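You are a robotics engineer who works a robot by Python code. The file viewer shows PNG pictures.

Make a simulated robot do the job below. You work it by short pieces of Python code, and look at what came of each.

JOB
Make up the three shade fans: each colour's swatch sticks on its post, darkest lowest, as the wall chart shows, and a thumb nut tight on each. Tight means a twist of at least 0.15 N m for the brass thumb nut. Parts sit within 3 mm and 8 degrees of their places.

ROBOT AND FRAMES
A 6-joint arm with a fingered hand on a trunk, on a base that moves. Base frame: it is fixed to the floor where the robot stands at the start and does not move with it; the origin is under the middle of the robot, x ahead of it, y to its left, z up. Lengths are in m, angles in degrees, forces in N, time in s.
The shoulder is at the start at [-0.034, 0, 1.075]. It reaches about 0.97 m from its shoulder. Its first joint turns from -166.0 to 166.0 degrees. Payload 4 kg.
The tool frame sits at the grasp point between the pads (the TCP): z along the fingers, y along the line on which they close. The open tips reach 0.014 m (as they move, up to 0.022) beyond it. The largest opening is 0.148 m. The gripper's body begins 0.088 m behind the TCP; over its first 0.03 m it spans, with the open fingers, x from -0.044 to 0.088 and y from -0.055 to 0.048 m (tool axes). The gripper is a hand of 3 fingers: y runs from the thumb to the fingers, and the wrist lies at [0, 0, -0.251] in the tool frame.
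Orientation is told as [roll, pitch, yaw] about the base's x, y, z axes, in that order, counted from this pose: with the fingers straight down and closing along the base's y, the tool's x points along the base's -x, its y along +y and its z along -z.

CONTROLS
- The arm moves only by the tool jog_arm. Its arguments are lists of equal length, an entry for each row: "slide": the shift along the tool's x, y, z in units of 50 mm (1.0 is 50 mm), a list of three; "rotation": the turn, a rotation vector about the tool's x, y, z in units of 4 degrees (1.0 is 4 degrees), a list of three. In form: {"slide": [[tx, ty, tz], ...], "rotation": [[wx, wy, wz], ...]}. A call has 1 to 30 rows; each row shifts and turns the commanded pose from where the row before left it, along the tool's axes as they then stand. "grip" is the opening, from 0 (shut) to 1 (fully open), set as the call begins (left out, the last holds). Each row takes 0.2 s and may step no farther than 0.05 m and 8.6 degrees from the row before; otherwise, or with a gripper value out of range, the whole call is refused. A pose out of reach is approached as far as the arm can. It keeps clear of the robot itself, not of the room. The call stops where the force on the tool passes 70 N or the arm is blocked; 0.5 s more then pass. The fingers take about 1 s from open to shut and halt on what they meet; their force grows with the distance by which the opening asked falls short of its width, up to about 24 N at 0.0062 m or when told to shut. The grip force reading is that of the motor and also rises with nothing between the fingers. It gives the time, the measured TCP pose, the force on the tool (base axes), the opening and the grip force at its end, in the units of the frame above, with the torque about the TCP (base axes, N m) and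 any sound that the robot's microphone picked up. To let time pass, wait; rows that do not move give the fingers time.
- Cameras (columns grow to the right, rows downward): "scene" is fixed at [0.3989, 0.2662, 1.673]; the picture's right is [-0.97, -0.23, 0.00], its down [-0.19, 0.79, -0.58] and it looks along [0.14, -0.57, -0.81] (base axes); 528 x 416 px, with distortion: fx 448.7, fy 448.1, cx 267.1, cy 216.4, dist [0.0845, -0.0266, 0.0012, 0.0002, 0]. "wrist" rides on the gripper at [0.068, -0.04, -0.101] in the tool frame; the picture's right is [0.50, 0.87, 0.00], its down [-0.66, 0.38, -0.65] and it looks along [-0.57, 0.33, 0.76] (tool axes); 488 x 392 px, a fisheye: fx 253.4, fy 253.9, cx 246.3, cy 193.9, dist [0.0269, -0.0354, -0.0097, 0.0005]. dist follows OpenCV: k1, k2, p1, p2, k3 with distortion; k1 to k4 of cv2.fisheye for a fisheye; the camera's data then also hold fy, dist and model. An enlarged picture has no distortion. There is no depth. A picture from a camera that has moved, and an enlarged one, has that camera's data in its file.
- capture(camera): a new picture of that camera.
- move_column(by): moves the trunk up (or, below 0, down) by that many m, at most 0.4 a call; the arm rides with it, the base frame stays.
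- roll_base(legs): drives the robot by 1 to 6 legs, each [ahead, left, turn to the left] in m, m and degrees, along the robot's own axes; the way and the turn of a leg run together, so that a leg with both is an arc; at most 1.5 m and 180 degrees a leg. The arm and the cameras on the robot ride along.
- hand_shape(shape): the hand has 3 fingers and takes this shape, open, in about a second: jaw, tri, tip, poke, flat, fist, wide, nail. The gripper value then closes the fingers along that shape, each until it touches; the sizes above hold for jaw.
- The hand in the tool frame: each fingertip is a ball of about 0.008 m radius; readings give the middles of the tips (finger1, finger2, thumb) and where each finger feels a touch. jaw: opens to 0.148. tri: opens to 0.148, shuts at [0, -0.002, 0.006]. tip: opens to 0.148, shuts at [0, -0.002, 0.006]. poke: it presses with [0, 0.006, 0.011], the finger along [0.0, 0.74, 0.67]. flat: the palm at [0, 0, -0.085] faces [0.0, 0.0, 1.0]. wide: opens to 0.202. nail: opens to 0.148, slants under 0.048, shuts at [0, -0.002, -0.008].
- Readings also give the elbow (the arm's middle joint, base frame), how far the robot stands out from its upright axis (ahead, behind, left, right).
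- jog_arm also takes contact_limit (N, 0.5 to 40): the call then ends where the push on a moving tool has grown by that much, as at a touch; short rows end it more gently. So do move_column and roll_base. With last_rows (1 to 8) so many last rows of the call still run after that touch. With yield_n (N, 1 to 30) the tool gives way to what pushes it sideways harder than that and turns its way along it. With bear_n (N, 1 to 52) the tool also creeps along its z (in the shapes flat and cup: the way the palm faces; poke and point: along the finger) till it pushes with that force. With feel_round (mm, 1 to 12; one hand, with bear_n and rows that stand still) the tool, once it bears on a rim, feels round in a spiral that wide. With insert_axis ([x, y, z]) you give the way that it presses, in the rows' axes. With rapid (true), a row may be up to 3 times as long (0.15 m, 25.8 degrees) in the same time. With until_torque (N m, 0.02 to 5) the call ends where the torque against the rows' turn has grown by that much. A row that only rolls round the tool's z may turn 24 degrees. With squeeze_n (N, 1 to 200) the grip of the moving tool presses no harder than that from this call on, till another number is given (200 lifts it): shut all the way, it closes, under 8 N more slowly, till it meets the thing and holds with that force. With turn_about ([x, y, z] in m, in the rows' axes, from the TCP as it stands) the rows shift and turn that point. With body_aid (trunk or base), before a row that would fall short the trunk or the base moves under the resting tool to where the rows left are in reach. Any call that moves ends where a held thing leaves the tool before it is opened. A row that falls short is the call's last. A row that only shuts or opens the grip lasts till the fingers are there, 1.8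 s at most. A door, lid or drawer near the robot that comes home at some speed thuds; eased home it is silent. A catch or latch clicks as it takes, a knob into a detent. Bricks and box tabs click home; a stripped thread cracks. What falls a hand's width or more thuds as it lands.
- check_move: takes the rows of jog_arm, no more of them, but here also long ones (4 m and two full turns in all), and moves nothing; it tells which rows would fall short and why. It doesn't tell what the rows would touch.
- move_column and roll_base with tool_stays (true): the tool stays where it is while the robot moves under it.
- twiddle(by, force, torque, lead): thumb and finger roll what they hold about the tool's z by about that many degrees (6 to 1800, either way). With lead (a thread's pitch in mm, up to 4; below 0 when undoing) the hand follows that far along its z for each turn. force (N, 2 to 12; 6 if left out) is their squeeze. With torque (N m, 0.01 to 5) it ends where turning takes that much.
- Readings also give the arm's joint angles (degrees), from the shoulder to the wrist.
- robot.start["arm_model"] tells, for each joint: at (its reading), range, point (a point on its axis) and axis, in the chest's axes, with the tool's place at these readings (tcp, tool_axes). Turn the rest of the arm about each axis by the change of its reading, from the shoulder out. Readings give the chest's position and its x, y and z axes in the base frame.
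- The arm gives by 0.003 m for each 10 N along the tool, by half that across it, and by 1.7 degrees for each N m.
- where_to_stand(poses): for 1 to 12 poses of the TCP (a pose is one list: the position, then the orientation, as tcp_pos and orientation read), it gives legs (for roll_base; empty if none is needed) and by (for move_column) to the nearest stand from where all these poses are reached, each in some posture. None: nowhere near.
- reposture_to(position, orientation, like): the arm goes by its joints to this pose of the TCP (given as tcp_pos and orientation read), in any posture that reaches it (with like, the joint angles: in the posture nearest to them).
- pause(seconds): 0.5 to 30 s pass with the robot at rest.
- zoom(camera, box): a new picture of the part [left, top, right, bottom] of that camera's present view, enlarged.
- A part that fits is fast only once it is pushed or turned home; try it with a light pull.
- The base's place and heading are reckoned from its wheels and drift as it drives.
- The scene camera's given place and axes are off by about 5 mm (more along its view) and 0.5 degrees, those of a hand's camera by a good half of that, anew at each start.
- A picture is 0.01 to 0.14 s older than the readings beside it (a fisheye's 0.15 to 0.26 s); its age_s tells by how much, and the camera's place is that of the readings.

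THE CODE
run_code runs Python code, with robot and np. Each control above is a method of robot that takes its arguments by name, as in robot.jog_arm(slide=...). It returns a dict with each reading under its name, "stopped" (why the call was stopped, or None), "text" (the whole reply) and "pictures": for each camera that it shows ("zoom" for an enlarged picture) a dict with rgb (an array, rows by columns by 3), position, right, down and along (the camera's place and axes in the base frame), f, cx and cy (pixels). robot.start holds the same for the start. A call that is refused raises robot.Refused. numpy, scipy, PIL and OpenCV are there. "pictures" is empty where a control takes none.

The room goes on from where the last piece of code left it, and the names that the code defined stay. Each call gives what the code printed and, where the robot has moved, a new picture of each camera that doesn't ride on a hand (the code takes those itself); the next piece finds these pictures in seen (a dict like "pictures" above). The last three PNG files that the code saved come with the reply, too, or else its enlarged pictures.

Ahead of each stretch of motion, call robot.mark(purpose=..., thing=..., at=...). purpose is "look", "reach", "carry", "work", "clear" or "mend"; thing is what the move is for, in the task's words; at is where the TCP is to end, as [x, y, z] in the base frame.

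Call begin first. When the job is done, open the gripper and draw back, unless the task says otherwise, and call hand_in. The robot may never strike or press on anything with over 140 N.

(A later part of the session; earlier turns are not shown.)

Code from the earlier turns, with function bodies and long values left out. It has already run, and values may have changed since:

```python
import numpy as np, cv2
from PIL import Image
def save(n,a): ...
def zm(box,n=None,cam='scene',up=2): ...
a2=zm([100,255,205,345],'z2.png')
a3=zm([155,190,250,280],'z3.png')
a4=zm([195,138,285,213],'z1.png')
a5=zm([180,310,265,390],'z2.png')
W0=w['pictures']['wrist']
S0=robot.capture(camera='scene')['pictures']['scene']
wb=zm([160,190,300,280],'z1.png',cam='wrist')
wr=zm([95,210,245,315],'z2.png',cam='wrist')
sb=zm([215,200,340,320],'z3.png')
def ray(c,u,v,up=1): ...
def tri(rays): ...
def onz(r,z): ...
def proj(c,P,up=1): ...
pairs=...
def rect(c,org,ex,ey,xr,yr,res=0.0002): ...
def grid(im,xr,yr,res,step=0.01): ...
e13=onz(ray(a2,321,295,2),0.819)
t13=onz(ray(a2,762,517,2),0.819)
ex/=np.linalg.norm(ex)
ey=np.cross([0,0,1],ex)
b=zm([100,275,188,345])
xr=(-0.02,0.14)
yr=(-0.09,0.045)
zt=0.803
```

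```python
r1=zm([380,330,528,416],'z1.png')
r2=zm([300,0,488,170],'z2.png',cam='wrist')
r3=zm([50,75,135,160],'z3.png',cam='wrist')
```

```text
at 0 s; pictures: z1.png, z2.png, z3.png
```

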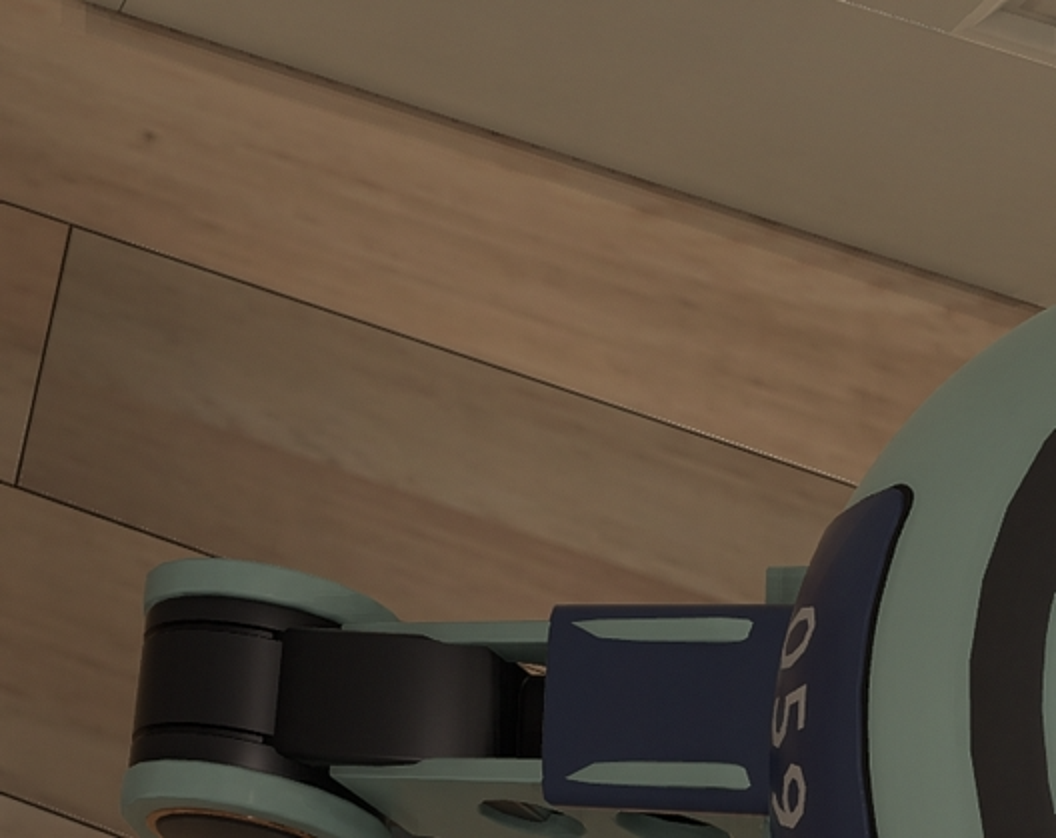

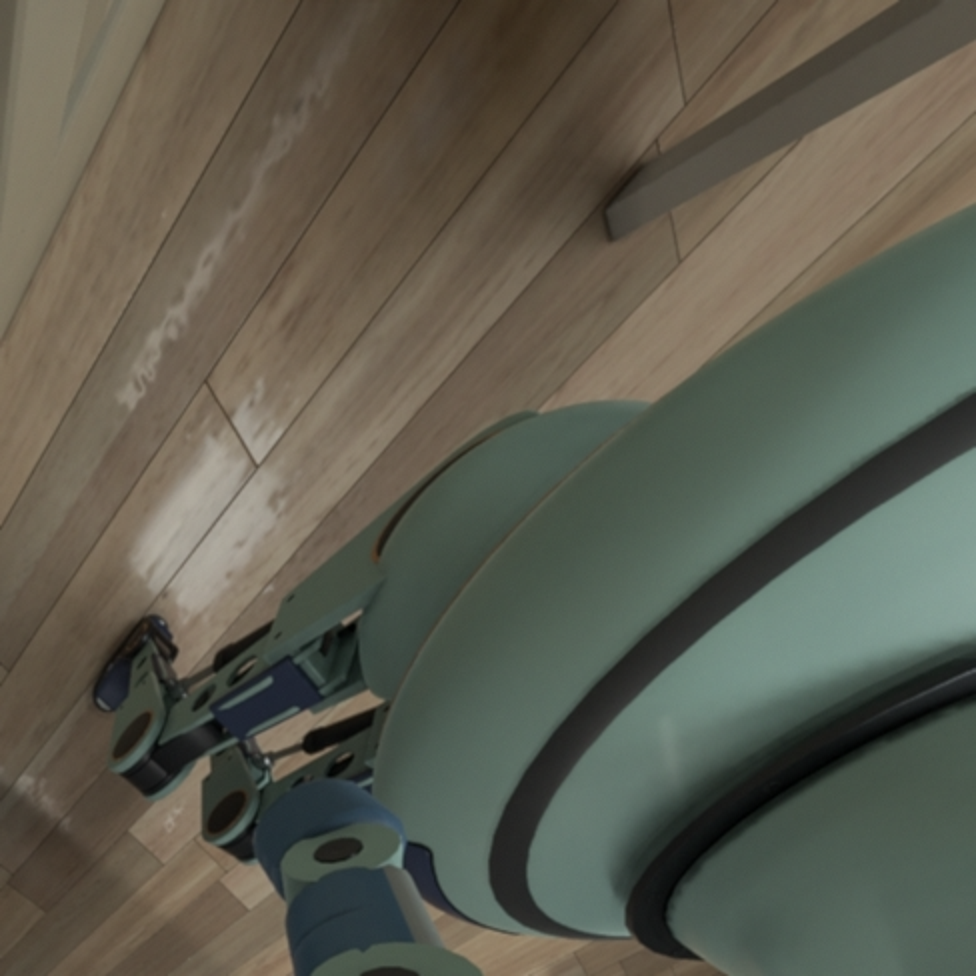

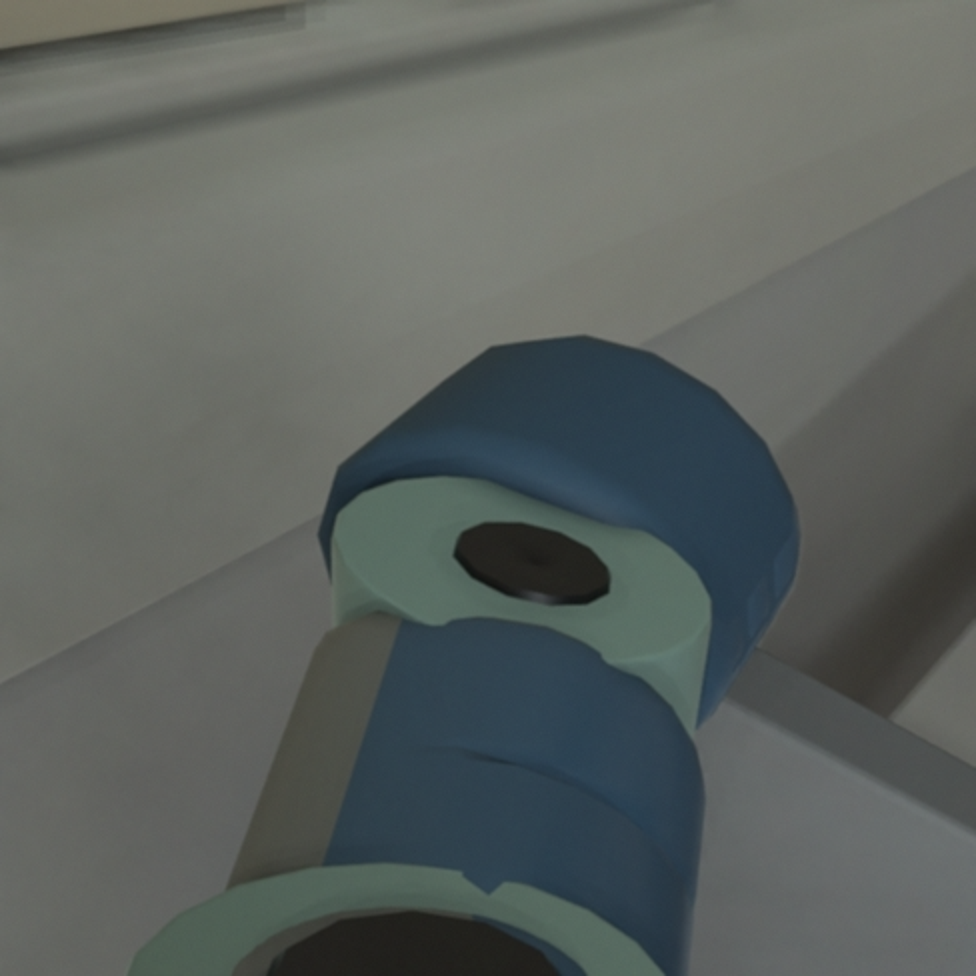

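```python
print(tri([ray(r1,790,700,2),ray(r2,420,870,2)]), tri([ray(r1,150,690,2),ray(r2,150,790,2)]))
f1=zm([420,140,464,184],'z1.png',up=2); print(f1['f'],f1['rgb'].shape)
f2=zm([225,240,275,300],'z2.png',cam='wrist',up=2); print(f2['f'])
f3=zm([375,80,445,140],'z3.png',cam='wrist',up=2); print(f3['f'])
```

```text
(array([ 0.044 , -0.0217,  0.7804]), [4.56, 4.56]) (array([ 0.1243, -0.0875,  0.4185]), [4.92, 4.92])
4301.4 (419, 528, 3)
1820.5
882.0
at 0 s; pictures: z1.png, z2.png, z3.png
```

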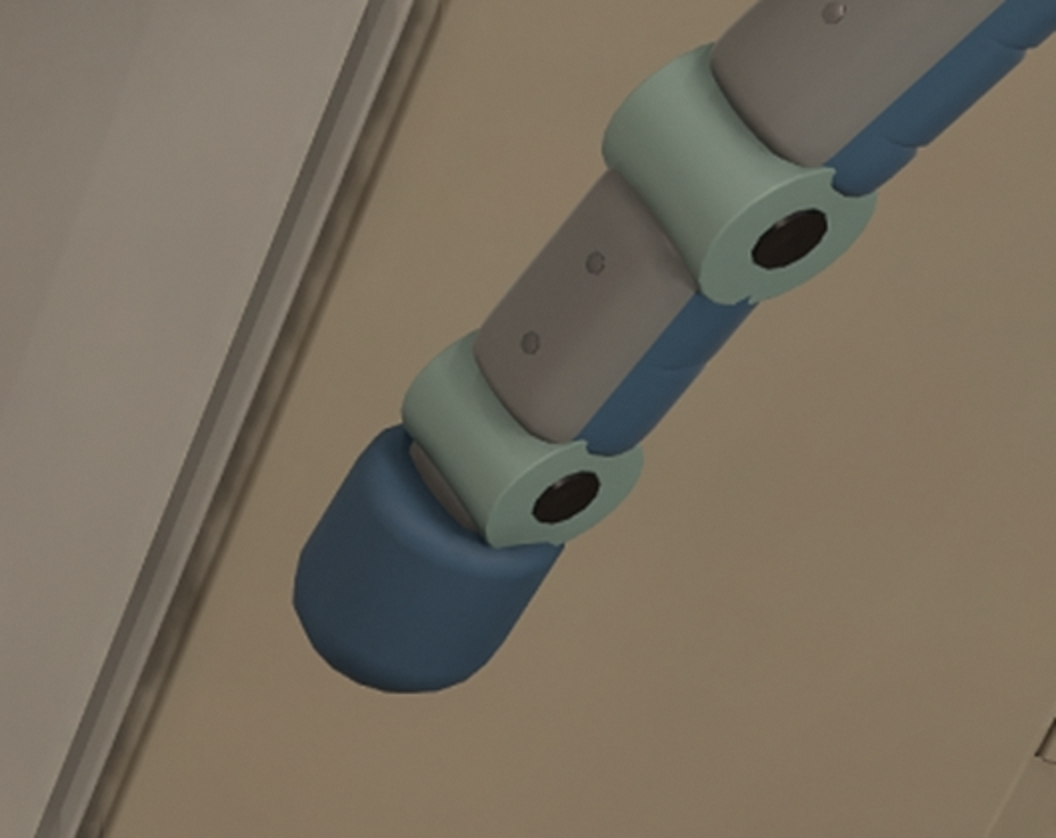

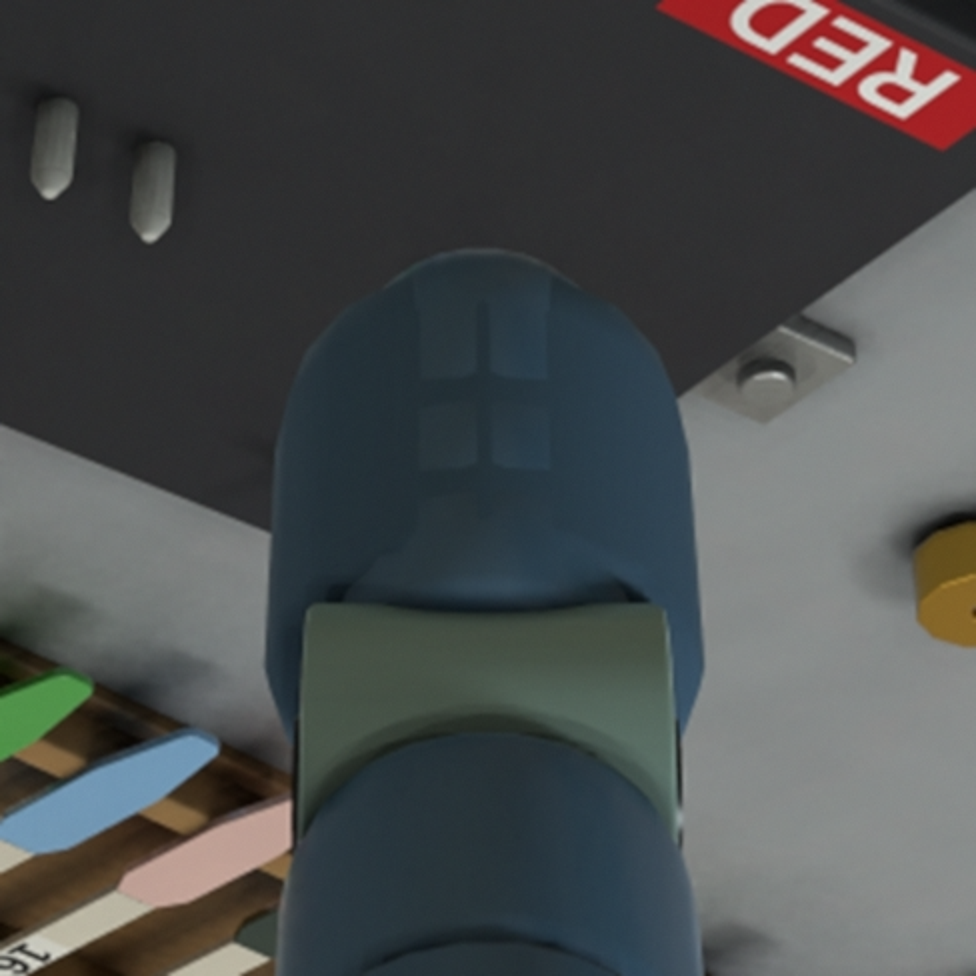

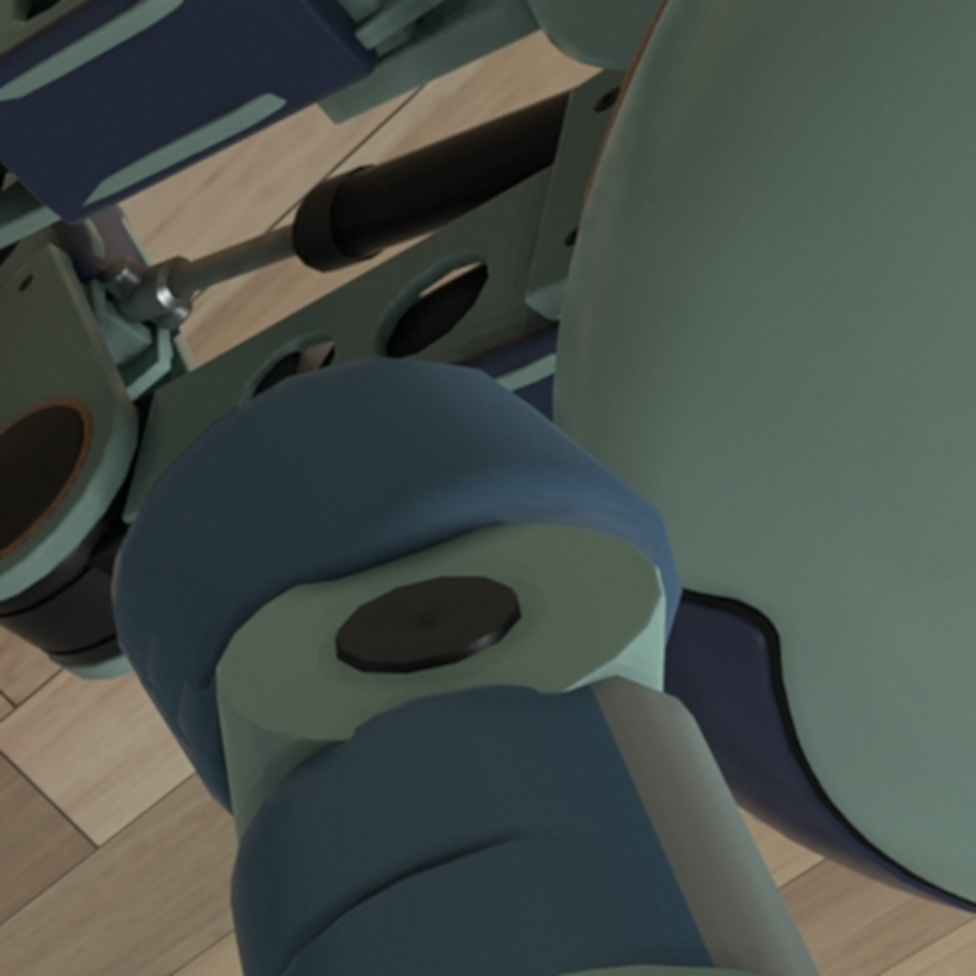

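```python
from scipy.spatial.transform import Rotation as Ro
R0=np.diag([-1.,1,-1])
def Rof(o): return Ro.from_euler('xyz',o,degrees=True).as_matrix()@R0
def ori(R): return Ro.from_matrix(R@R0).as_euler('xyz',degrees=True)
def Ryaw(y): return Rof([0,0,y])
st=dict(robot.start)
def upd(r):
    global st
    if 'tcp_pos' in r: st=r
    return r
def cur(): return np.array(st['tcp_pos'],float),Rof(st['orientation'])
def rows_from(poses,p=None,R=None):
    if p is None: p,R=cur()
    sl=[];ro=[]
    for q,Q in poses:
        sl.append((R.T@(q-p)/0.05).tolist()); ro.append((np.degrees(Ro.from_matrix(R.T@Q).as_rotvec())/4).tolist())
        p,R=q,Q
    return sl,ro
def ease(n):
    if n<=2: return np.arange(1,n+1)/n
    w=np.ones(n); w[0]=0.55; w[-1]=0.4
    if n>=6: w[0]=0.4;w[1]=0.8;w[-2]=0.7;w[-1]=0.3
    return np.cumsum(w)/w.sum()
def line(q,Q=None,step=0.04,rstep=8.0,p=None,R=None,nmin=1,rotvec=None):
    if p is None: p,R=cur()
    if Q is None: Q=R
    q=np.asarray(q,float)
    rv=Ro.from_matrix(Q@R.T).as_rotvec() if rotvec is None else np.asarray(rotvec)
    d=np.linalg.norm(q-p); a=np.degrees(np.linalg.norm(rv))
    n=nmin
    while True:
        s=ease(n); m=np.max(np.diff(np.r_[0,s]))
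        if m*d<=step and m*a<=rstep: break
        n+=1
    return [(p+(q-p)*t,Ro.from_rotvec(rv*t).as_matrix()@R) for t in s]
def brief(r):
    print('t',r.get('time'),'stop',r.get('stopped'),'pos',r['tcp_pos'],'ori',r['orientation'],'F',r['force'],'T',r['ft_torque'],'gap',r['finger_gap'],'gf',r['gripper_force'])
def run(poses,quiet=False,**kw):
    sl,ro=rows_from(poses)
    r=upd(robot.jog_arm(slide=sl,rotation=ro,**kw))
    if not quiet: brief(r)
    return r
tgt=np.array([0.27,-0.15,1.02])
P=line(tgt,Ryaw(-60))
sl,ro=rows_from(P); print(len(P),robot.check_move(slide=sl,rotation=ro)['text'])
robot.mark(purpose='reach',thing='swatch stick 11',at=tgt.tolist())
r=upd(robot.hand_shape(shape='nail')); print(r['text'])
r=run(line(tgt,Ryaw(-60)),grip=0.024/0.148); print(r['text']); print(r['pictures'].keys())
Wn=robot.capture(camera='wrist')['pictures']['wrist']
im=Image.fromarray(Wn['rgb']); im.resize((im.width*2,im.height*2),Image.BICUBIC).save('w.png')
S=robot.capture(camera='scene')['pictures']['scene']
u,v=proj(S,tgt+[0,0,0.03]); print(u,v)
u=min(u,528-45);v=min(v,416-45)
g=zm([u-45,v-45,u+45,v+45],'z1.png')
```

```text
10 every row is in reach
fingertips at the last pose, as now bent (base frame): [[0.271, -0.068, 1.014], [0.342, -0.191, 1.014], [0.2, -0.191, 1.014]]
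time: 0.9
tcp_pos: [0.1571, -0.3851, 1.0503]
orientation: [-0.1, 0.1, 0.0]
force: [-0.1, 0.9, -0.3]
ft_torque: [0.01, -0.02, -0.02]
finger_gap: 0.1479
gripper_force: 0.0
shape: nail
fingertips: [[0.0709, 0.0412, 0.0061], [-0.0712, 0.041, 0.0054], [0.0008, -0.0817, 0.0058]]
joint angles: [68.5, 7.2, 0.0, 108.0, 10.2, 61.6, -163.1]
elbow: [0.0579, -0.0794, 1.4338]
trunk travel left (down, up): [-0.228, 0.089]
robot x, y, heading: [0.0007, 0.0008, 0.1]
stands out: [0.26, 0.302, 0.353, 0.476]
chest position: [-0.0646, -0.0001, 1.0806]
chest axes: [[0.9859, 0.0, -0.1673], [0.0, 1.0, 0.0], [0.1673, 0.0, 0.9859]]
t 3.5 stop None pos [0.2718, -0.1482, 1.02] ori [0.1, 0.1, -60.2] F [0.0, -0.1, -0.2] T [0.04, 0.02, -0.05] gap 0.0253 gf 6.4
time: 3.5
tcp_pos: [0.2718, -0.1482, 1.02]
orientation: [0.1, 0.1, -60.2]
force: [0.0, -0.1, -0.2]
ft_torque: [0.04, 0.02, -0.05]
finger_gap: 0.0253
gripper_force: 6.4
shape: nail
fingertips: [[0.0166, 0.009, -0.008], [-0.0153, 0.0092, -0.0081], [-0.0006, -0.021, -0.0085]]
joint angles: [29.0, -8.0, 0.0, 126.6, 6.0, 53.1, -62.2]
elbow: [0.0166, 0.0069, 1.4504]
joints allow a turn about the tool's z of: [230.0, -110.0]
trunk travel left (down, up): [-0.228, 0.089]
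robot x, y, heading: [0.0007, 0.0008, 0.1]
stands out: [0.338, 0.302, 0.353, 0.26]
chest position: [-0.0646, -0.0001, 1.0806]
chest axes: [[0.9859, 0.0, -0.1673], [0.0, 1.0, 0.0], [0.1673, 0.0, 0.9859]]
dict_keys([])
406.12884949196143 252.68621947247578
at 3 s; pictures: scene, w.png, z1.png
```

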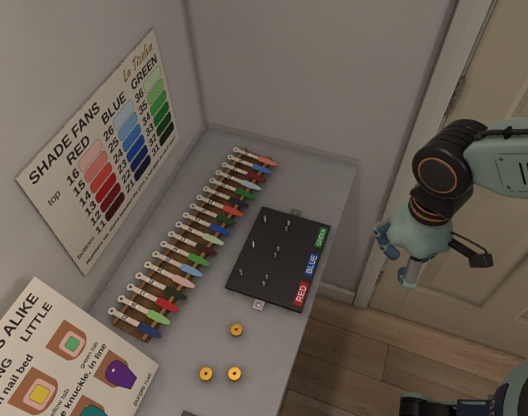

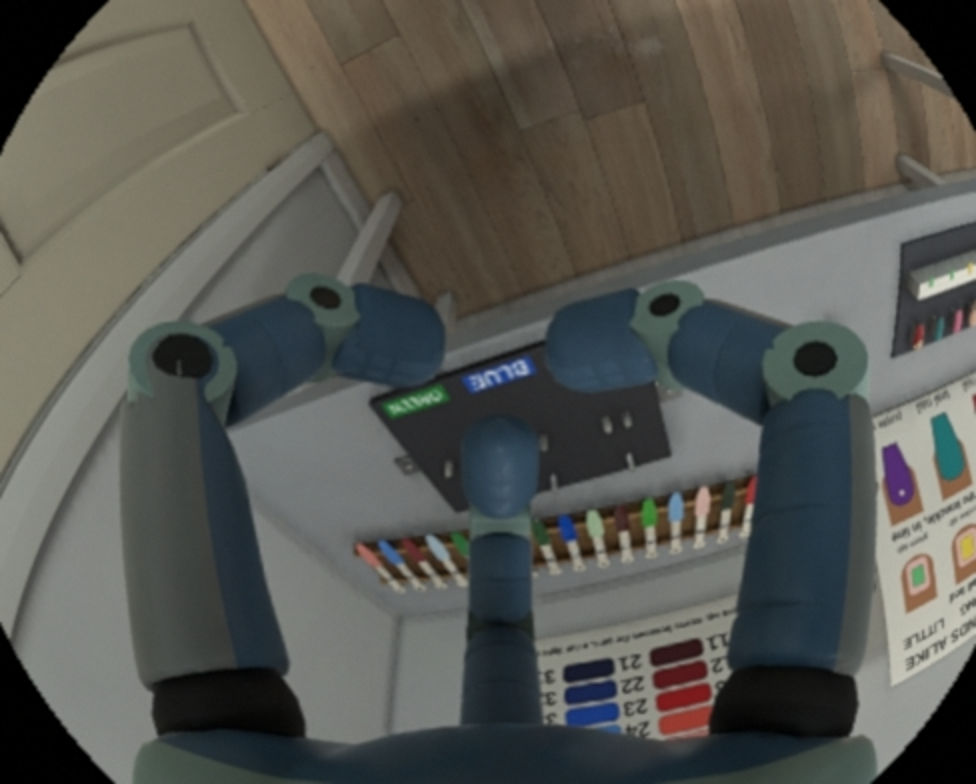

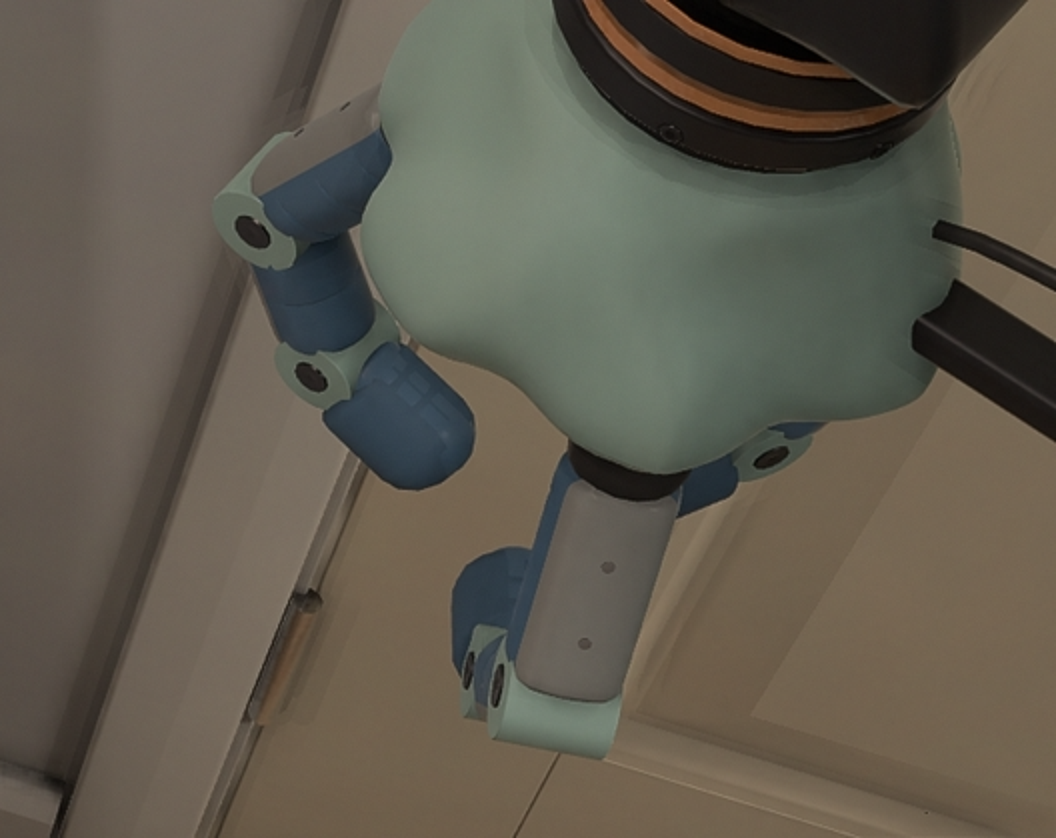

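```python
robot.mark(purpose='reach',thing='swatch stick 11',at=[0.462,-0.238,1.02])
r=upd(robot.roll_base(legs=[[0.19,-0.09,0]])); print(r['text'])
robot_time=r['time']
V1=robot.capture(camera='wrist')['pictures']['wrist']
def show(c,n,up=2):
    im=Image.fromarray(c['rgb']); im.resize((im.width*up,im.height*up),Image.BICUBIC).save(n)
show(V1,'w.png'); print({k:v for k,v in V1.items() if k!='rgb'})
```

```text
time: 5.4
tcp_pos: [0.4579, -0.2335, 1.0187]
orientation: [0.2, 0.2, -59.9]
force: [0.2, 0.4, -0.6]
ft_torque: [0.01, 0.02, -0.04]
finger_gap: 0.024
gripper_force: 0.0
shape: nail
fingertips: [[0.0174, 0.0101, -0.0079], [-0.0171, 0.0106, -0.0085], [-0.0002, -0.0201, -0.0082]]
joint angles: [29.2, -8.0, 0.0, 126.6, 6.1, 53.1, -62.5]
elbow: [0.2022, -0.0823, 1.4459]
trunk travel left (down, up): [-0.228, 0.089]
robot x, y, heading: [0.1856, -0.0871, 0.1]
stands out: [0.339, 0.301, 0.352, 0.26]
chest position: [0.1222, -0.088, 1.0801]
chest axes: [[0.9858, 0.0041, -0.1678], [-0.0041, 1.0, 0.0003], [0.1678, 0.0004, 0.9858]]
{'position': array([ 0.3896, -0.1975,  1.121 ]), 'right': array([0.4968, 0.8679, 0.0039]), 'down': array([ 0.6557, -0.3782,  0.6535]), 'along': array([ 0.5686, -0.322 , -0.757 ]), 'f': 253.4, 'cx': 246.3, 'cy': 193.9, 'fy': 253.9, 'dist': array([ 0.0269, -0.0354, -0.0097,  0.0005]), 'model': 'fisheye', 'age_s': 0.201}
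at 5 s; pictures: scene, w.png
```

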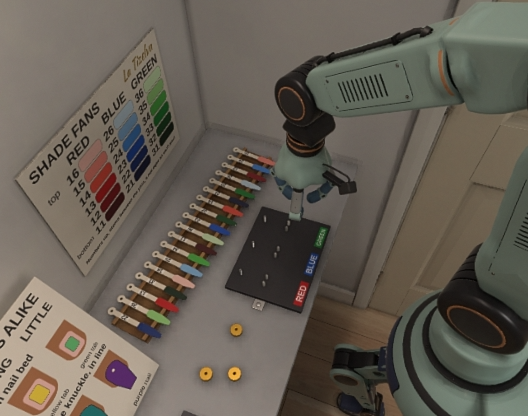

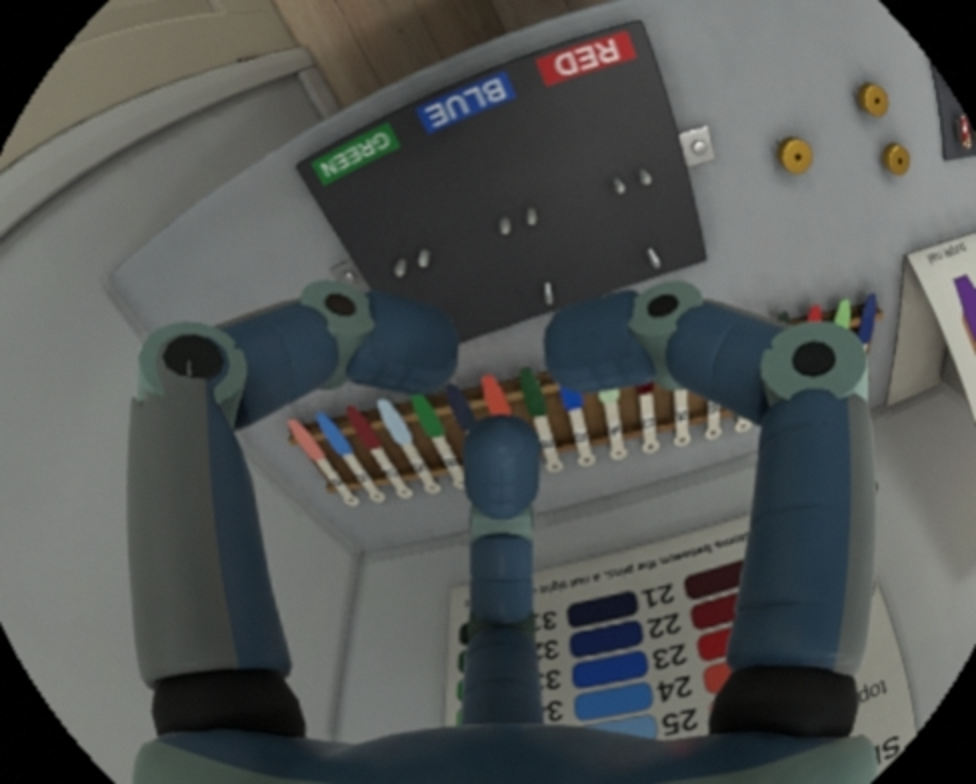

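```python
ORDER=['22','35','13','31','16','25','34','11','36','23','32','14','21','33','26','12','24','15']
e22=onz(ray(a2,153,516,2),0.817); e15=onz(ray(a4,482,128,2),0.817)
eye_nom={n:e22+(e15-e22)*i/17 for i,n in enumerate(ORDER)}
NATIVE={'scene':(528,416),'wrist':(488,392)}
def full(cam): return robot.capture(camera=cam)['pictures'][cam]
def zat(cam,C,P,half=None):
    u,v=proj(C,P); W,H=NATIVE[cam]
    if half is None: half=30 if cam=='scene' else 36
    if not(5<u<W-5 and 5<v<H-5): return None
    hy=half*(0.79 if cam=='scene' else 1)
    box=[max(0,u-half),max(0,v-hy),min(W,u+half),min(H,v+hy)]
    return robot.zoom(camera=cam,box=[float(b) for b in box])['pictures']['zoom']
def patch(c,P,half=0.015,res=0.0001,ex=(1,0,0),ey=(0,1,0)):
    return rect(c,P,ex,ey,(-half,half-1e-9),(-half+1e-9,half),res)
def fitcirc(pts):
    pts=np.asarray(pts); keep=np.ones(len(pts),bool)
    for it in range(5):
        q=pts[keep]; A=np.c_[2*q,np.ones(len(q))]; s=np.linalg.lstsq(A,(q**2).sum(1),rcond=None)[0]
        c=s[:2]; r=np.sqrt(s[2]+c@c); e=np.linalg.norm(pts-c,axis=1)-r
        sd=max(1.4826*np.median(np.abs(e[keep])),0.15); keep=np.abs(e)<2.5*sd
    return c,r,sd,keep.mean()
from scipy.ndimage import map_coordinates, gaussian_filter
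def find_eye(c,P,half=0.02,search=0.012,res=0.0001,ex=np.array([1.,0,0]),ey=np.array([0,1.,0]),rin=3.0,rout=8.0):
    im=patch(c,P,half,res,ex,ey); g=im.astype(np.float32).mean(2); n=g.shape[0]; k=0.001/res
    m=int(rout*k)+4; yy,xx=np.mgrid[-m:m+1,-m:m+1]; rr=np.hypot(xx,yy)/k
    T=np.zeros(rr.shape,np.float32); a=(rr<rin-0.5); b=(rr>rin+0.7)&(rr<rout-0.7); T[a]=-1/a.sum(); T[b]=1/b.sum()
    sc=cv2.filter2D(g,-1,T); Y,X=np.mgrid[:n,:n]; sc[np.hypot(X-half/res,Y-half/res)>search/res]=-1e9
    v,u=np.unravel_index(np.argmax(sc),sc.shape); score=sc[v,u]; cc=np.array([u,v],float)
    gs=gaussian_filter(g,1.0)
    for it in range(2):
        pts=[];rs=np.arange((rin-1.3)*k,(rin+1.6)*k,0.25)
        for t in np.linspace(0,2*np.pi,72,endpoint=False):
            d=np.array([np.cos(t),np.sin(t)]); q=cc+rs[:,None]*d; pr=map_coordinates(gs,[q[:,1],q[:,0]],order=1)
            top=pr[-8:].mean(); i=np.argmin(pr); lo=pr[i]; gr=np.gradient(pr)
            th=top-0.35*min(top-lo,0.6*top); j=np.where(pr<th)[0]
            if len(j) and j[-1]<len(pr)-1 and top-lo>10:
                j=j[-1]; f=(th-pr[j])/(pr[j+1]-pr[j]); pts.append(cc+(rs[j]+0.25*f)*d)
        if len(pts)<20: return None
        cc,r,sd,fr=fitcirc(pts)
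    Q=np.asarray(P)+(cc[0]*res-half)*ex+(half-cc[1]*res)*ey
    vis=im.copy(); cv2.circle(vis,(int(cc[0]*8),int(cc[1]*8)),int(r*8),(255,0,0),1,cv2.LINE_AA,3); cv2.circle(vis,(int(cc[0]*8),int(cc[1]*8)),int(rout*k*8),(0,255,0),1,cv2.LINE_AA,3)
    return dict(P=Q,r=r/k,sd=sd/k,score=float(score),vis=vis,fr=fr)
def camframe(c): return np.array(c['position'],float),np.array([c['right'],c['down'],c['along']],float).T
def nrm(c,P):
    o,M=camframe(c); q=M.T@(np.asarray(P)-o); return q[:2]/q[2]
def mosaic(ims,n,cols=6,size=176,labels=None):
    rows=(len(ims)+cols-1)//cols; M=np.zeros((rows*size,cols*size,3),np.uint8)
    for i,im in enumerate(ims):
        t=cv2.resize(im,(size,size),interpolation=cv2.INTER_AREA if im.shape[0]>size else cv2.INTER_CUBIC)
        if labels: cv2.putText(t,str(labels[i]),(3,14),0,0.5,(255,255,0),1)
        M[(i//cols)*size:(i//cols+1)*size,(i%cols)*size:(i%cols+1)*size]=t
    save(n,M)
OBS=[]  # (view id, cam, name, o, M, xy)
def addobs(view,cam,name,c,P):
    o,M=camframe(c); OBS.append((view,cam,name,o,M,nrm(c,P)))
S=full('scene')
nut_nom={'n1':np.array([0.538,-0.0494,0.814]),'n2':np.array([0.5695,0.0452,0.814]),'n3':np.array([0.5177,0.0332,0.814])}
tmp={}
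for cam,C,fn in (('scene',S,'z1.png'),('wrist',V1,'z2.png')):
    ims=[];lab=[]
    for n in ORDER:
        c=zat(cam,C,eye_nom[n],half=30)
        if c is None: continue
        e=find_eye(c,eye_nom[n],half=0.025,search=0.016)
        if e: tmp[cam,n]=(c,e); ims.append(e['vis']);lab.append(n); print(cam,n,e['P'],round(e['r'],2),round(e['sd'],2),round(e['score']))
    mosaic(ims,fn,labels=lab)
vb=zm([185,60,345,175],'z3.png',cam='wrist')
```

```text
scene 22 [ 0.7921 -0.0288  0.817 ] 2.99 0.02 108
scene 35 [ 0.7849 -0.0576  0.817 ] 3.0 0.02 113
scene 13 [ 0.7779 -0.0867  0.817 ] 3.0 0.02 115
scene 31 [ 0.7709 -0.1156  0.817 ] 3.01 0.02 114
scene 16 [ 0.7638 -0.1445  0.817 ] 3.01 0.02 111
scene 25 [ 0.7568 -0.1735  0.817 ] 3.0 0.02 109
scene 34 [ 0.7498 -0.2025  0.817 ] 3.0 0.02 105
scene 11 [ 0.7427 -0.2314  0.817 ] 3.0 0.02 102
scene 36 [ 0.7357 -0.2603  0.817 ] 3.0 0.02 101
scene 23 [ 0.7286 -0.2893  0.817 ] 3.01 0.02 100
scene 32 [ 0.7216 -0.3181  0.817 ] 3.01 0.02 96
scene 14 [ 0.7145 -0.347   0.817 ] 3.01 0.02 89
scene 21 [ 0.7074 -0.376   0.817 ] 3.01 0.03 90
scene 33 [ 0.7004 -0.405   0.817 ] 3.01 0.02 83
scene 26 [ 0.6934 -0.4338  0.817 ] 3.01 0.02 83
scene 12 [ 0.6863 -0.4627  0.817 ] 3.0 0.03 84
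scene 24 [ 0.6792 -0.4916  0.817 ] 3.0 0.03 82
scene 15 [ 0.6722 -0.5205  0.817 ] 2.99 0.04 78
wrist 31 [ 0.7636 -0.1061  0.817 ] 3.69 0.21 22
wrist 16 [ 0.7753 -0.1484  0.817 ] 3.07 0.03 92
wrist 25 [ 0.7676 -0.1778  0.817 ] 3.05 0.02 97
wrist 34 [ 0.7604 -0.2072  0.817 ] 3.05 0.03 98
wrist 11 [ 0.7531 -0.2366  0.817 ] 3.06 0.02 93
wrist 36 [ 0.7455 -0.266   0.817 ] 3.05 0.02 92
wrist 23 [ 0.7381 -0.2954  0.817 ] 3.05 0.03 86
wrist 32 [ 0.7307 -0.3247  0.817 ] 3.05 0.03 81
wrist 33 [ 0.7085 -0.4125  0.817 ] 3.04 0.03 39
wrist 26 [ 0.7011 -0.4418  0.817 ] 3.03 0.04 81
wrist 12 [ 0.6938 -0.471   0.817 ] 3.03 0.04 83
wrist 24 [ 0.6864 -0.5001  0.817 ] 3.03 0.04 84
wrist 15 [ 0.6791 -0.5293  0.817 ] 3.04 0.03 74
at 5 s; pictures: z1.png, z2.png, z3.png
```

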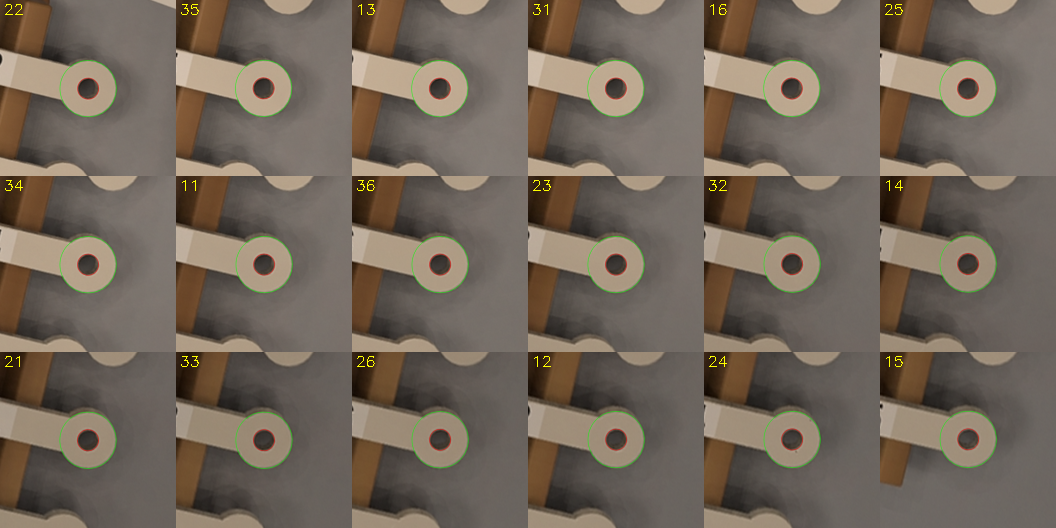

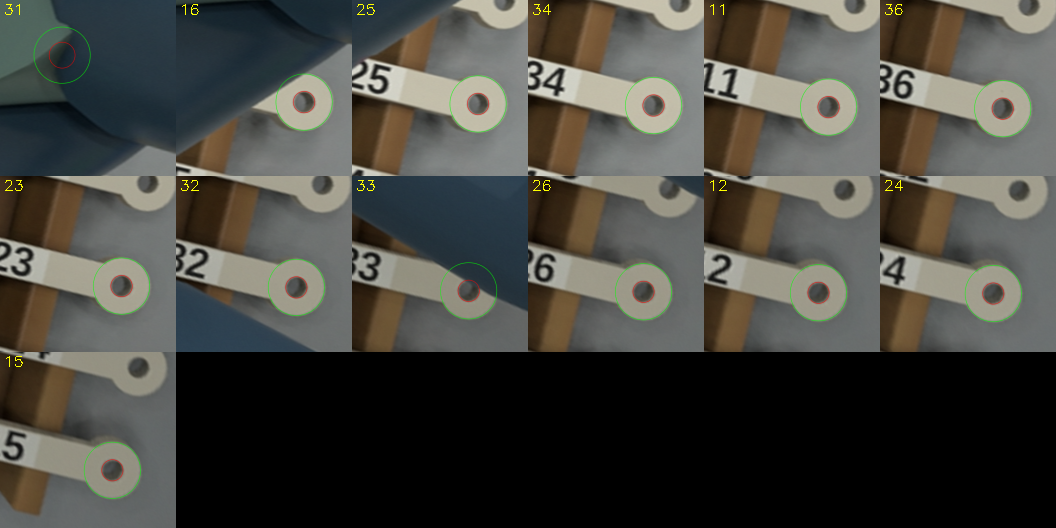

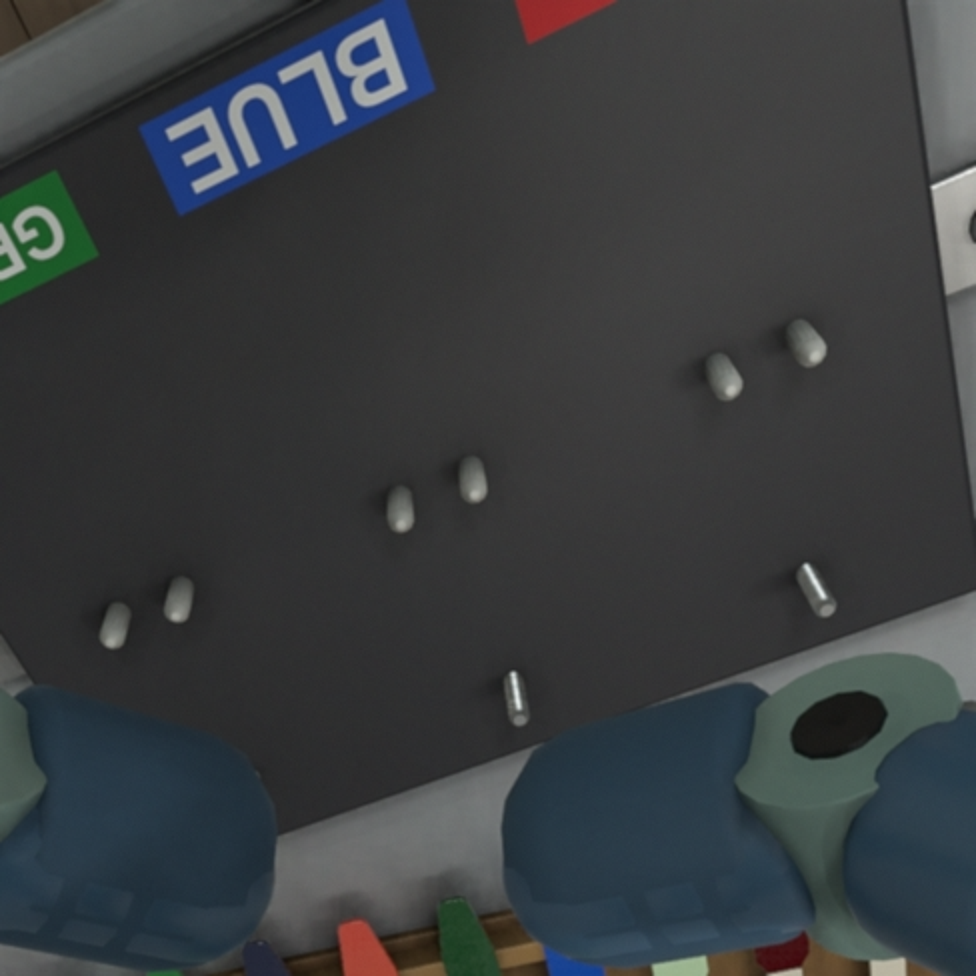

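```python
for (cam,n),(c,e) in tmp.items():
    if e['score']>60: addobs('S' if cam=='scene' else 'V1',cam,n,c,e['P'])
zt_=0.832
feat_s={'Gpost':onz(ray(sb,439,112,2),zt_),'Bpost':onz(ray(sb,357,292,2),zt_),'Rpost':onz(ray(sb,268,486,2),zt_),
 'Gp1':onz(ray(sb,606,146,2),0.829),'Gp2':onz(ray(sb,589,187,2),0.829),'Bp1':onz(ray(sb,531,327,2),0.829),'Bp2':onz(ray(sb,513,372,2),0.829),'Rp1':onz(ray(sb,451,524,2),0.829),'Rp2':onz(ray(sb,430,572,2),0.829)}
feat_s.update(nut_nom)
feat_w={'Bpost':onz(ray(vb,519,718,2),zt_),'Rpost':onz(ray(vb,826,608,2),zt_),'Gp1':onz(ray(vb,111,643,2),0.829),'Gp2':onz(ray(vb,176,616,2),0.829),'Bp1':onz(ray(vb,401,526,2),0.829),'Bp2':onz(ray(vb,475,496,2),0.829),'Rp1':onz(ray(vb,728,393,2),0.829),'Rp2':onz(ray(vb,815,356,2),0.829),
 'n1':onz(ray(V1,798,157,2),0.814),'n2':onz(ray(V1,899,160,2),0.814),'n3':onz(ray(V1,876,101,2),0.814)}
Z={}
for view,cam,C,F,fn in (('S','scene',S,feat_s,'z1.png'),('V1','wrist',V1,feat_w,'z2.png')):
    ims=[];lab=[]
    for n,P in F.items():
        c=zat(cam,C,P,half=24); Z[view,n]=(c,P)
        im=patch(c,P,0.013,0.0001); im=np.clip(im*1.5,0,255).astype(np.uint8) if n[0]!='n' else im
        im=im.copy(); im[130,127:134]=(255,0,0); im[127:134,130]=(255,0,0); ims.append(im);lab.append(n); print(view,n,P)
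    mosaic(ims,fn,cols=4,size=260,labels=lab)
```

```text
S Gpost [ 0.5453 -0.3193  0.832 ]
S Bpost [ 0.554  -0.2451  0.832 ]
S Rpost [ 0.5627 -0.1713  0.832 ]
S Gp1 [ 0.4893 -0.3209  0.829 ]
S Gp2 [ 0.4913 -0.3036  0.829 ]
S Bp1 [ 0.4979 -0.2471  0.829 ]
S Bp2 [ 0.4997 -0.2297  0.829 ]
S Rp1 [ 0.506  -0.1732  0.829 ]
S Rp2 [ 0.5083 -0.156   0.829 ]
S n1 [ 0.538  -0.0494  0.814 ]
S n2 [0.5695 0.0452 0.814 ]
S n3 [0.5177 0.0332 0.814 ]
V1 Bpost [ 0.5595 -0.2497  0.832 ]
V1 Rpost [ 0.5685 -0.1749  0.832 ]
V1 Gp1 [ 0.4939 -0.326   0.829 ]
V1 Gp2 [ 0.4958 -0.3085  0.829 ]
V1 Bp1 [ 0.503  -0.2518  0.829 ]
V1 Bp2 [ 0.5051 -0.2342  0.829 ]
V1 Rp1 [ 0.5119 -0.1778  0.829 ]
V1 Rp2 [ 0.5137 -0.1595  0.829 ]
V1 n1 [ 0.545  -0.0499  0.814 ]
V1 n2 [0.5767 0.0454 0.814 ]
V1 n3 [0.5247 0.033  0.814 ]
at 5 s; pictures: z1.png, z2.png
```

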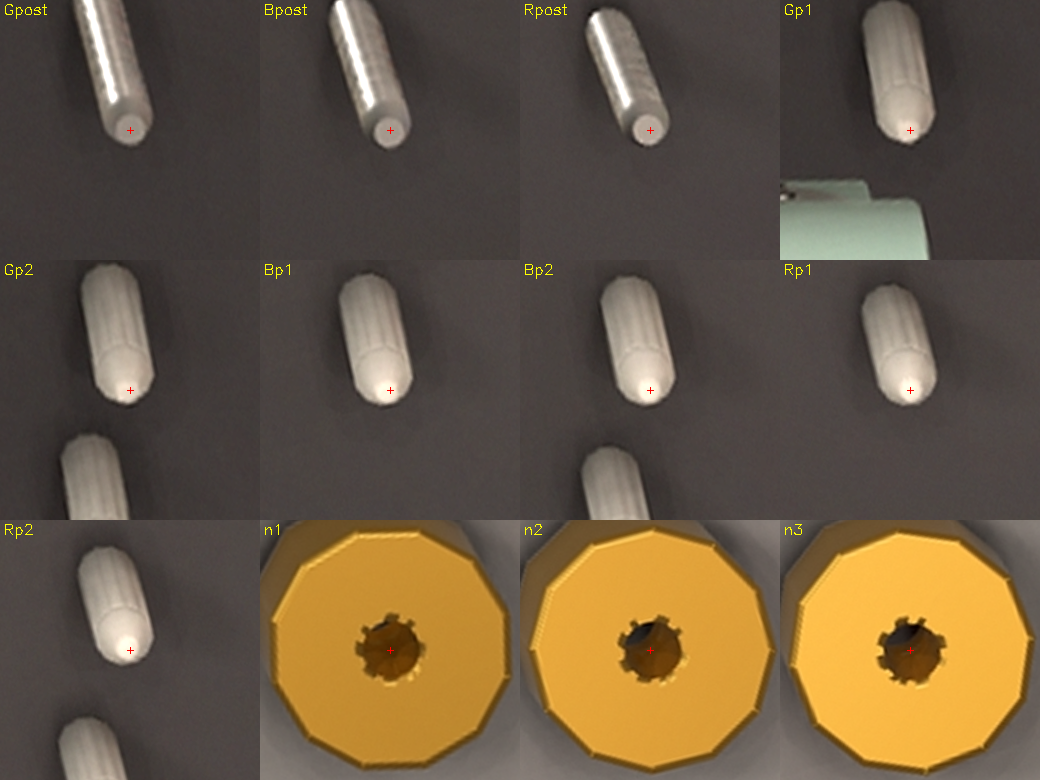

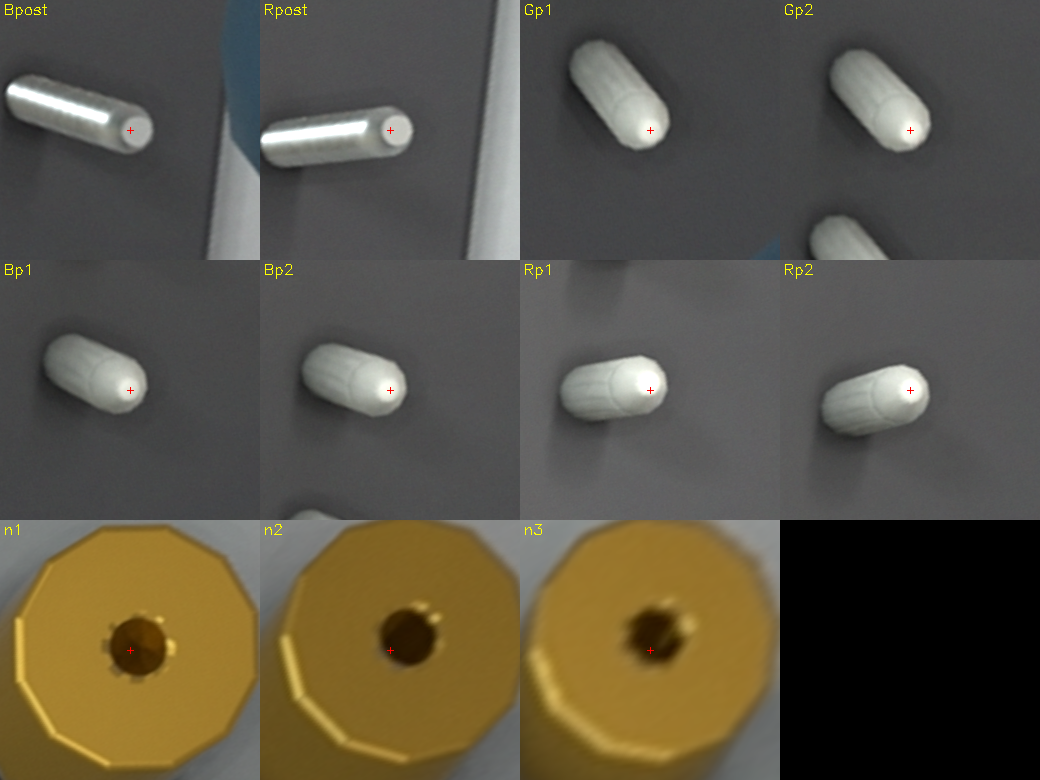

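```python
def addman(view,cam,offs):
    for n,(du,dv) in offs.items():
        c,P=Z[view,n]; addobs(view,cam,n,c,P+np.array([du,-dv,0])*1e-4)
addman('S','scene',{'Gpost':(0,-1),'Bpost':(-1,1),'Rpost':(-1,0),'Gp1':(-3,1),'Gp2':(-3,3),'Bp1':(-5,3),'Bp2':(-1,2),'Rp1':(-1,2),'Rp2':(-4,1),'n1':(1,0),'n2':(1,1),'n3':(1,2)})
addman('V1','wrist',{'Bpost':(6,0),'Rpost':(7,0),'Gp1':(-1,0),'Gp2':(1,1),'Bp1':(-1,1),'Bp2':(-1,0),'Rp1':(-1,-7),'Rp2':(1,-1),'n1':(8,-3),'n2':(19,-14)})
from scipy.optimize import least_squares
CAL={'wrist':np.zeros(6),'scene':np.zeros(6)}
def corr(cam,o,M,x=None):
    x=CAL[cam] if x is None else x
    return o+M@x[:3], M@Ro.from_rotvec(x[3:]).as_matrix()
def cal(cam,c):
    o,M=corr(cam,*camframe(c)); d=dict(c); d['position']=o; d['right'],d['down'],d['along']=M.T; return d
LM={}
def bundle(verbose=True,posesig=(0.0003,0.001)):
    names=sorted({o[2] for o in OBS}); other=[n for n in names if n not in ORDER]
    views=sorted({o[0] for o in OBS if o[1]=='wrist'})
    def unpack(x):
        L={}; e0=x[12:15]; a=x[15]; pit=x[16]
        for i,n in enumerate(ORDER): L[n]=e0+i*pit*np.array([np.sin(a),-np.cos(a),0])
        for i,n in enumerate(other): L[n]=x[17+3*i:20+3*i]
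        k=17+3*len(other); return L,{v:x[k+6*i:k+6*i+6] for i,v in enumerate(views)}
    def res(x,split=False):
        L,D=unpack(x); out=[]; cache={}
        for v,cam,n,o,M,xy in OBS:
            if v not in cache:
                oo,MM=corr(cam,o,M,x[:6] if cam=='wrist' else x[6:12])
                if cam=='wrist': oo,MM=corr(cam,oo,MM,D[v])
                cache[v]=oo,MM
            oo,MM=cache[v]; q=MM.T@(L[n]-oo); e=(q[:2]/q[2]-xy)*q[2]*q[2]/np.linalg.norm(q)
            out.append(e/(0.00007 if n in ORDER else 0.00015))
        if split: return out
        pr=[x[:3]/0.002,x[3:6]/0.004,x[6:9]/0.008,x[9:12]/0.01,[(x[16]-0.03)/0.00001]]
        for v in views: pr+= [D[v][:3]/posesig[0],D[v][3:]/posesig[1]]
        for grp in ([n for n in other if 'post' in n],[n for n in other if n[1:2]=='p' and 'post' not in n],[n for n in other if n[0]=='n']):
            if grp: z=np.array([L[n][2] for n in grp]); pr.append((z-z.mean())/0.00005)
        return np.concatenate(out+[np.asarray(p) for p in pr])
    x0=np.r_[CAL['wrist'],CAL['scene'],e22,-0.238,0.03,np.concatenate([feat_s[n] for n in other]),np.zeros(6*len(views))]
    s=least_squares(res,x0,loss='soft_l1',f_scale=2,x_scale=0.001)
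    CAL['wrist']=s.x[:6];CAL['scene']=s.x[6:12]; L,D=unpack(s.x); LM.update(L)
    if verbose:
        sd=np.sqrt(np.diag(np.linalg.inv(s.jac.T@s.jac)))
        print('wrist',s.x[:3]*1000,np.degrees(s.x[3:6]),'sd',sd[:3]*1000,np.degrees(sd[3:6])); print('scene',s.x[6:9]*1000,np.degrees(s.x[9:12])); print('e22',s.x[12:15],'sd',sd[12:15]*1000,'ang',np.degrees(s.x[15]))
        for n in other: print(n,L[n])
        for v in views: print(v,D[v][:3]*1000,np.degrees(D[v][3:]))
        r=res(s.x,True)
        for v in ['S']+views: print(v,'rms',np.sqrt(np.mean([e@e/2 for e,o in zip(r,OBS) if o[0]==v])), [(o[2],np.round(e,1)) for e,o in zip(r,OBS) if o[0]==v and np.abs(e).max()>3])
    return s
s_=bundle()
tgt=np.array([0.575,-0.245,0.905])
robot.mark(purpose='reach',thing='swatch stick 11',at=tgt.tolist())
r=run(line(tgt,Ryaw(-140)))
V2=full('wrist'); show(V2,'w.png')
```

```text
wrist [-0.0975 -0.154   0.1811] [-0.0046 -0.1517 -0.1845] sd [1.9437 1.9477 1.9488] [0.1985 0.1589 0.1826]
scene [-1.0418 -1.2902 -3.8689] [ 0.2632 -0.1075  0.3244]
e22 [ 0.7991 -0.0334  0.8191] sd [2.3962 2.6024 2.3827] ang -13.8427530516542
Bp1 [ 0.5019 -0.2528  0.8293]
Bp2 [ 0.5042 -0.2352  0.8293]
Bpost [ 0.5587 -0.2505  0.8329]
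Gp1 [ 0.4931 -0.327   0.8293]
Gp2 [ 0.4952 -0.3096  0.8293]
Gpost [ 0.5499 -0.3252  0.8329]
Rp1 [ 0.5107 -0.1782  0.8293]
Rp2 [ 0.5128 -0.1607  0.8293]
Rpost [ 0.5677 -0.1761  0.8329]
n1 [ 0.5431 -0.0525  0.8167]
n2 [0.5751 0.0423 0.8167]
n3 [0.523  0.0304 0.8167]
V1 [-0.0022 -0.0035  0.0041] [-0.0003 -0.009  -0.0107]
S rms 0.3896542097389064 []
V1 rms 0.3848281523434028 []
t 8.3 stop None pos [0.5755, -0.2462, 0.9069] ori [0.2, 0.0, -140.0] F [0.2, 0.6, -0.7] T [-0.02, -0.01, 0.03] gap 0.024 gf 0.0
at 8 s; pictures: scene, w.png
```

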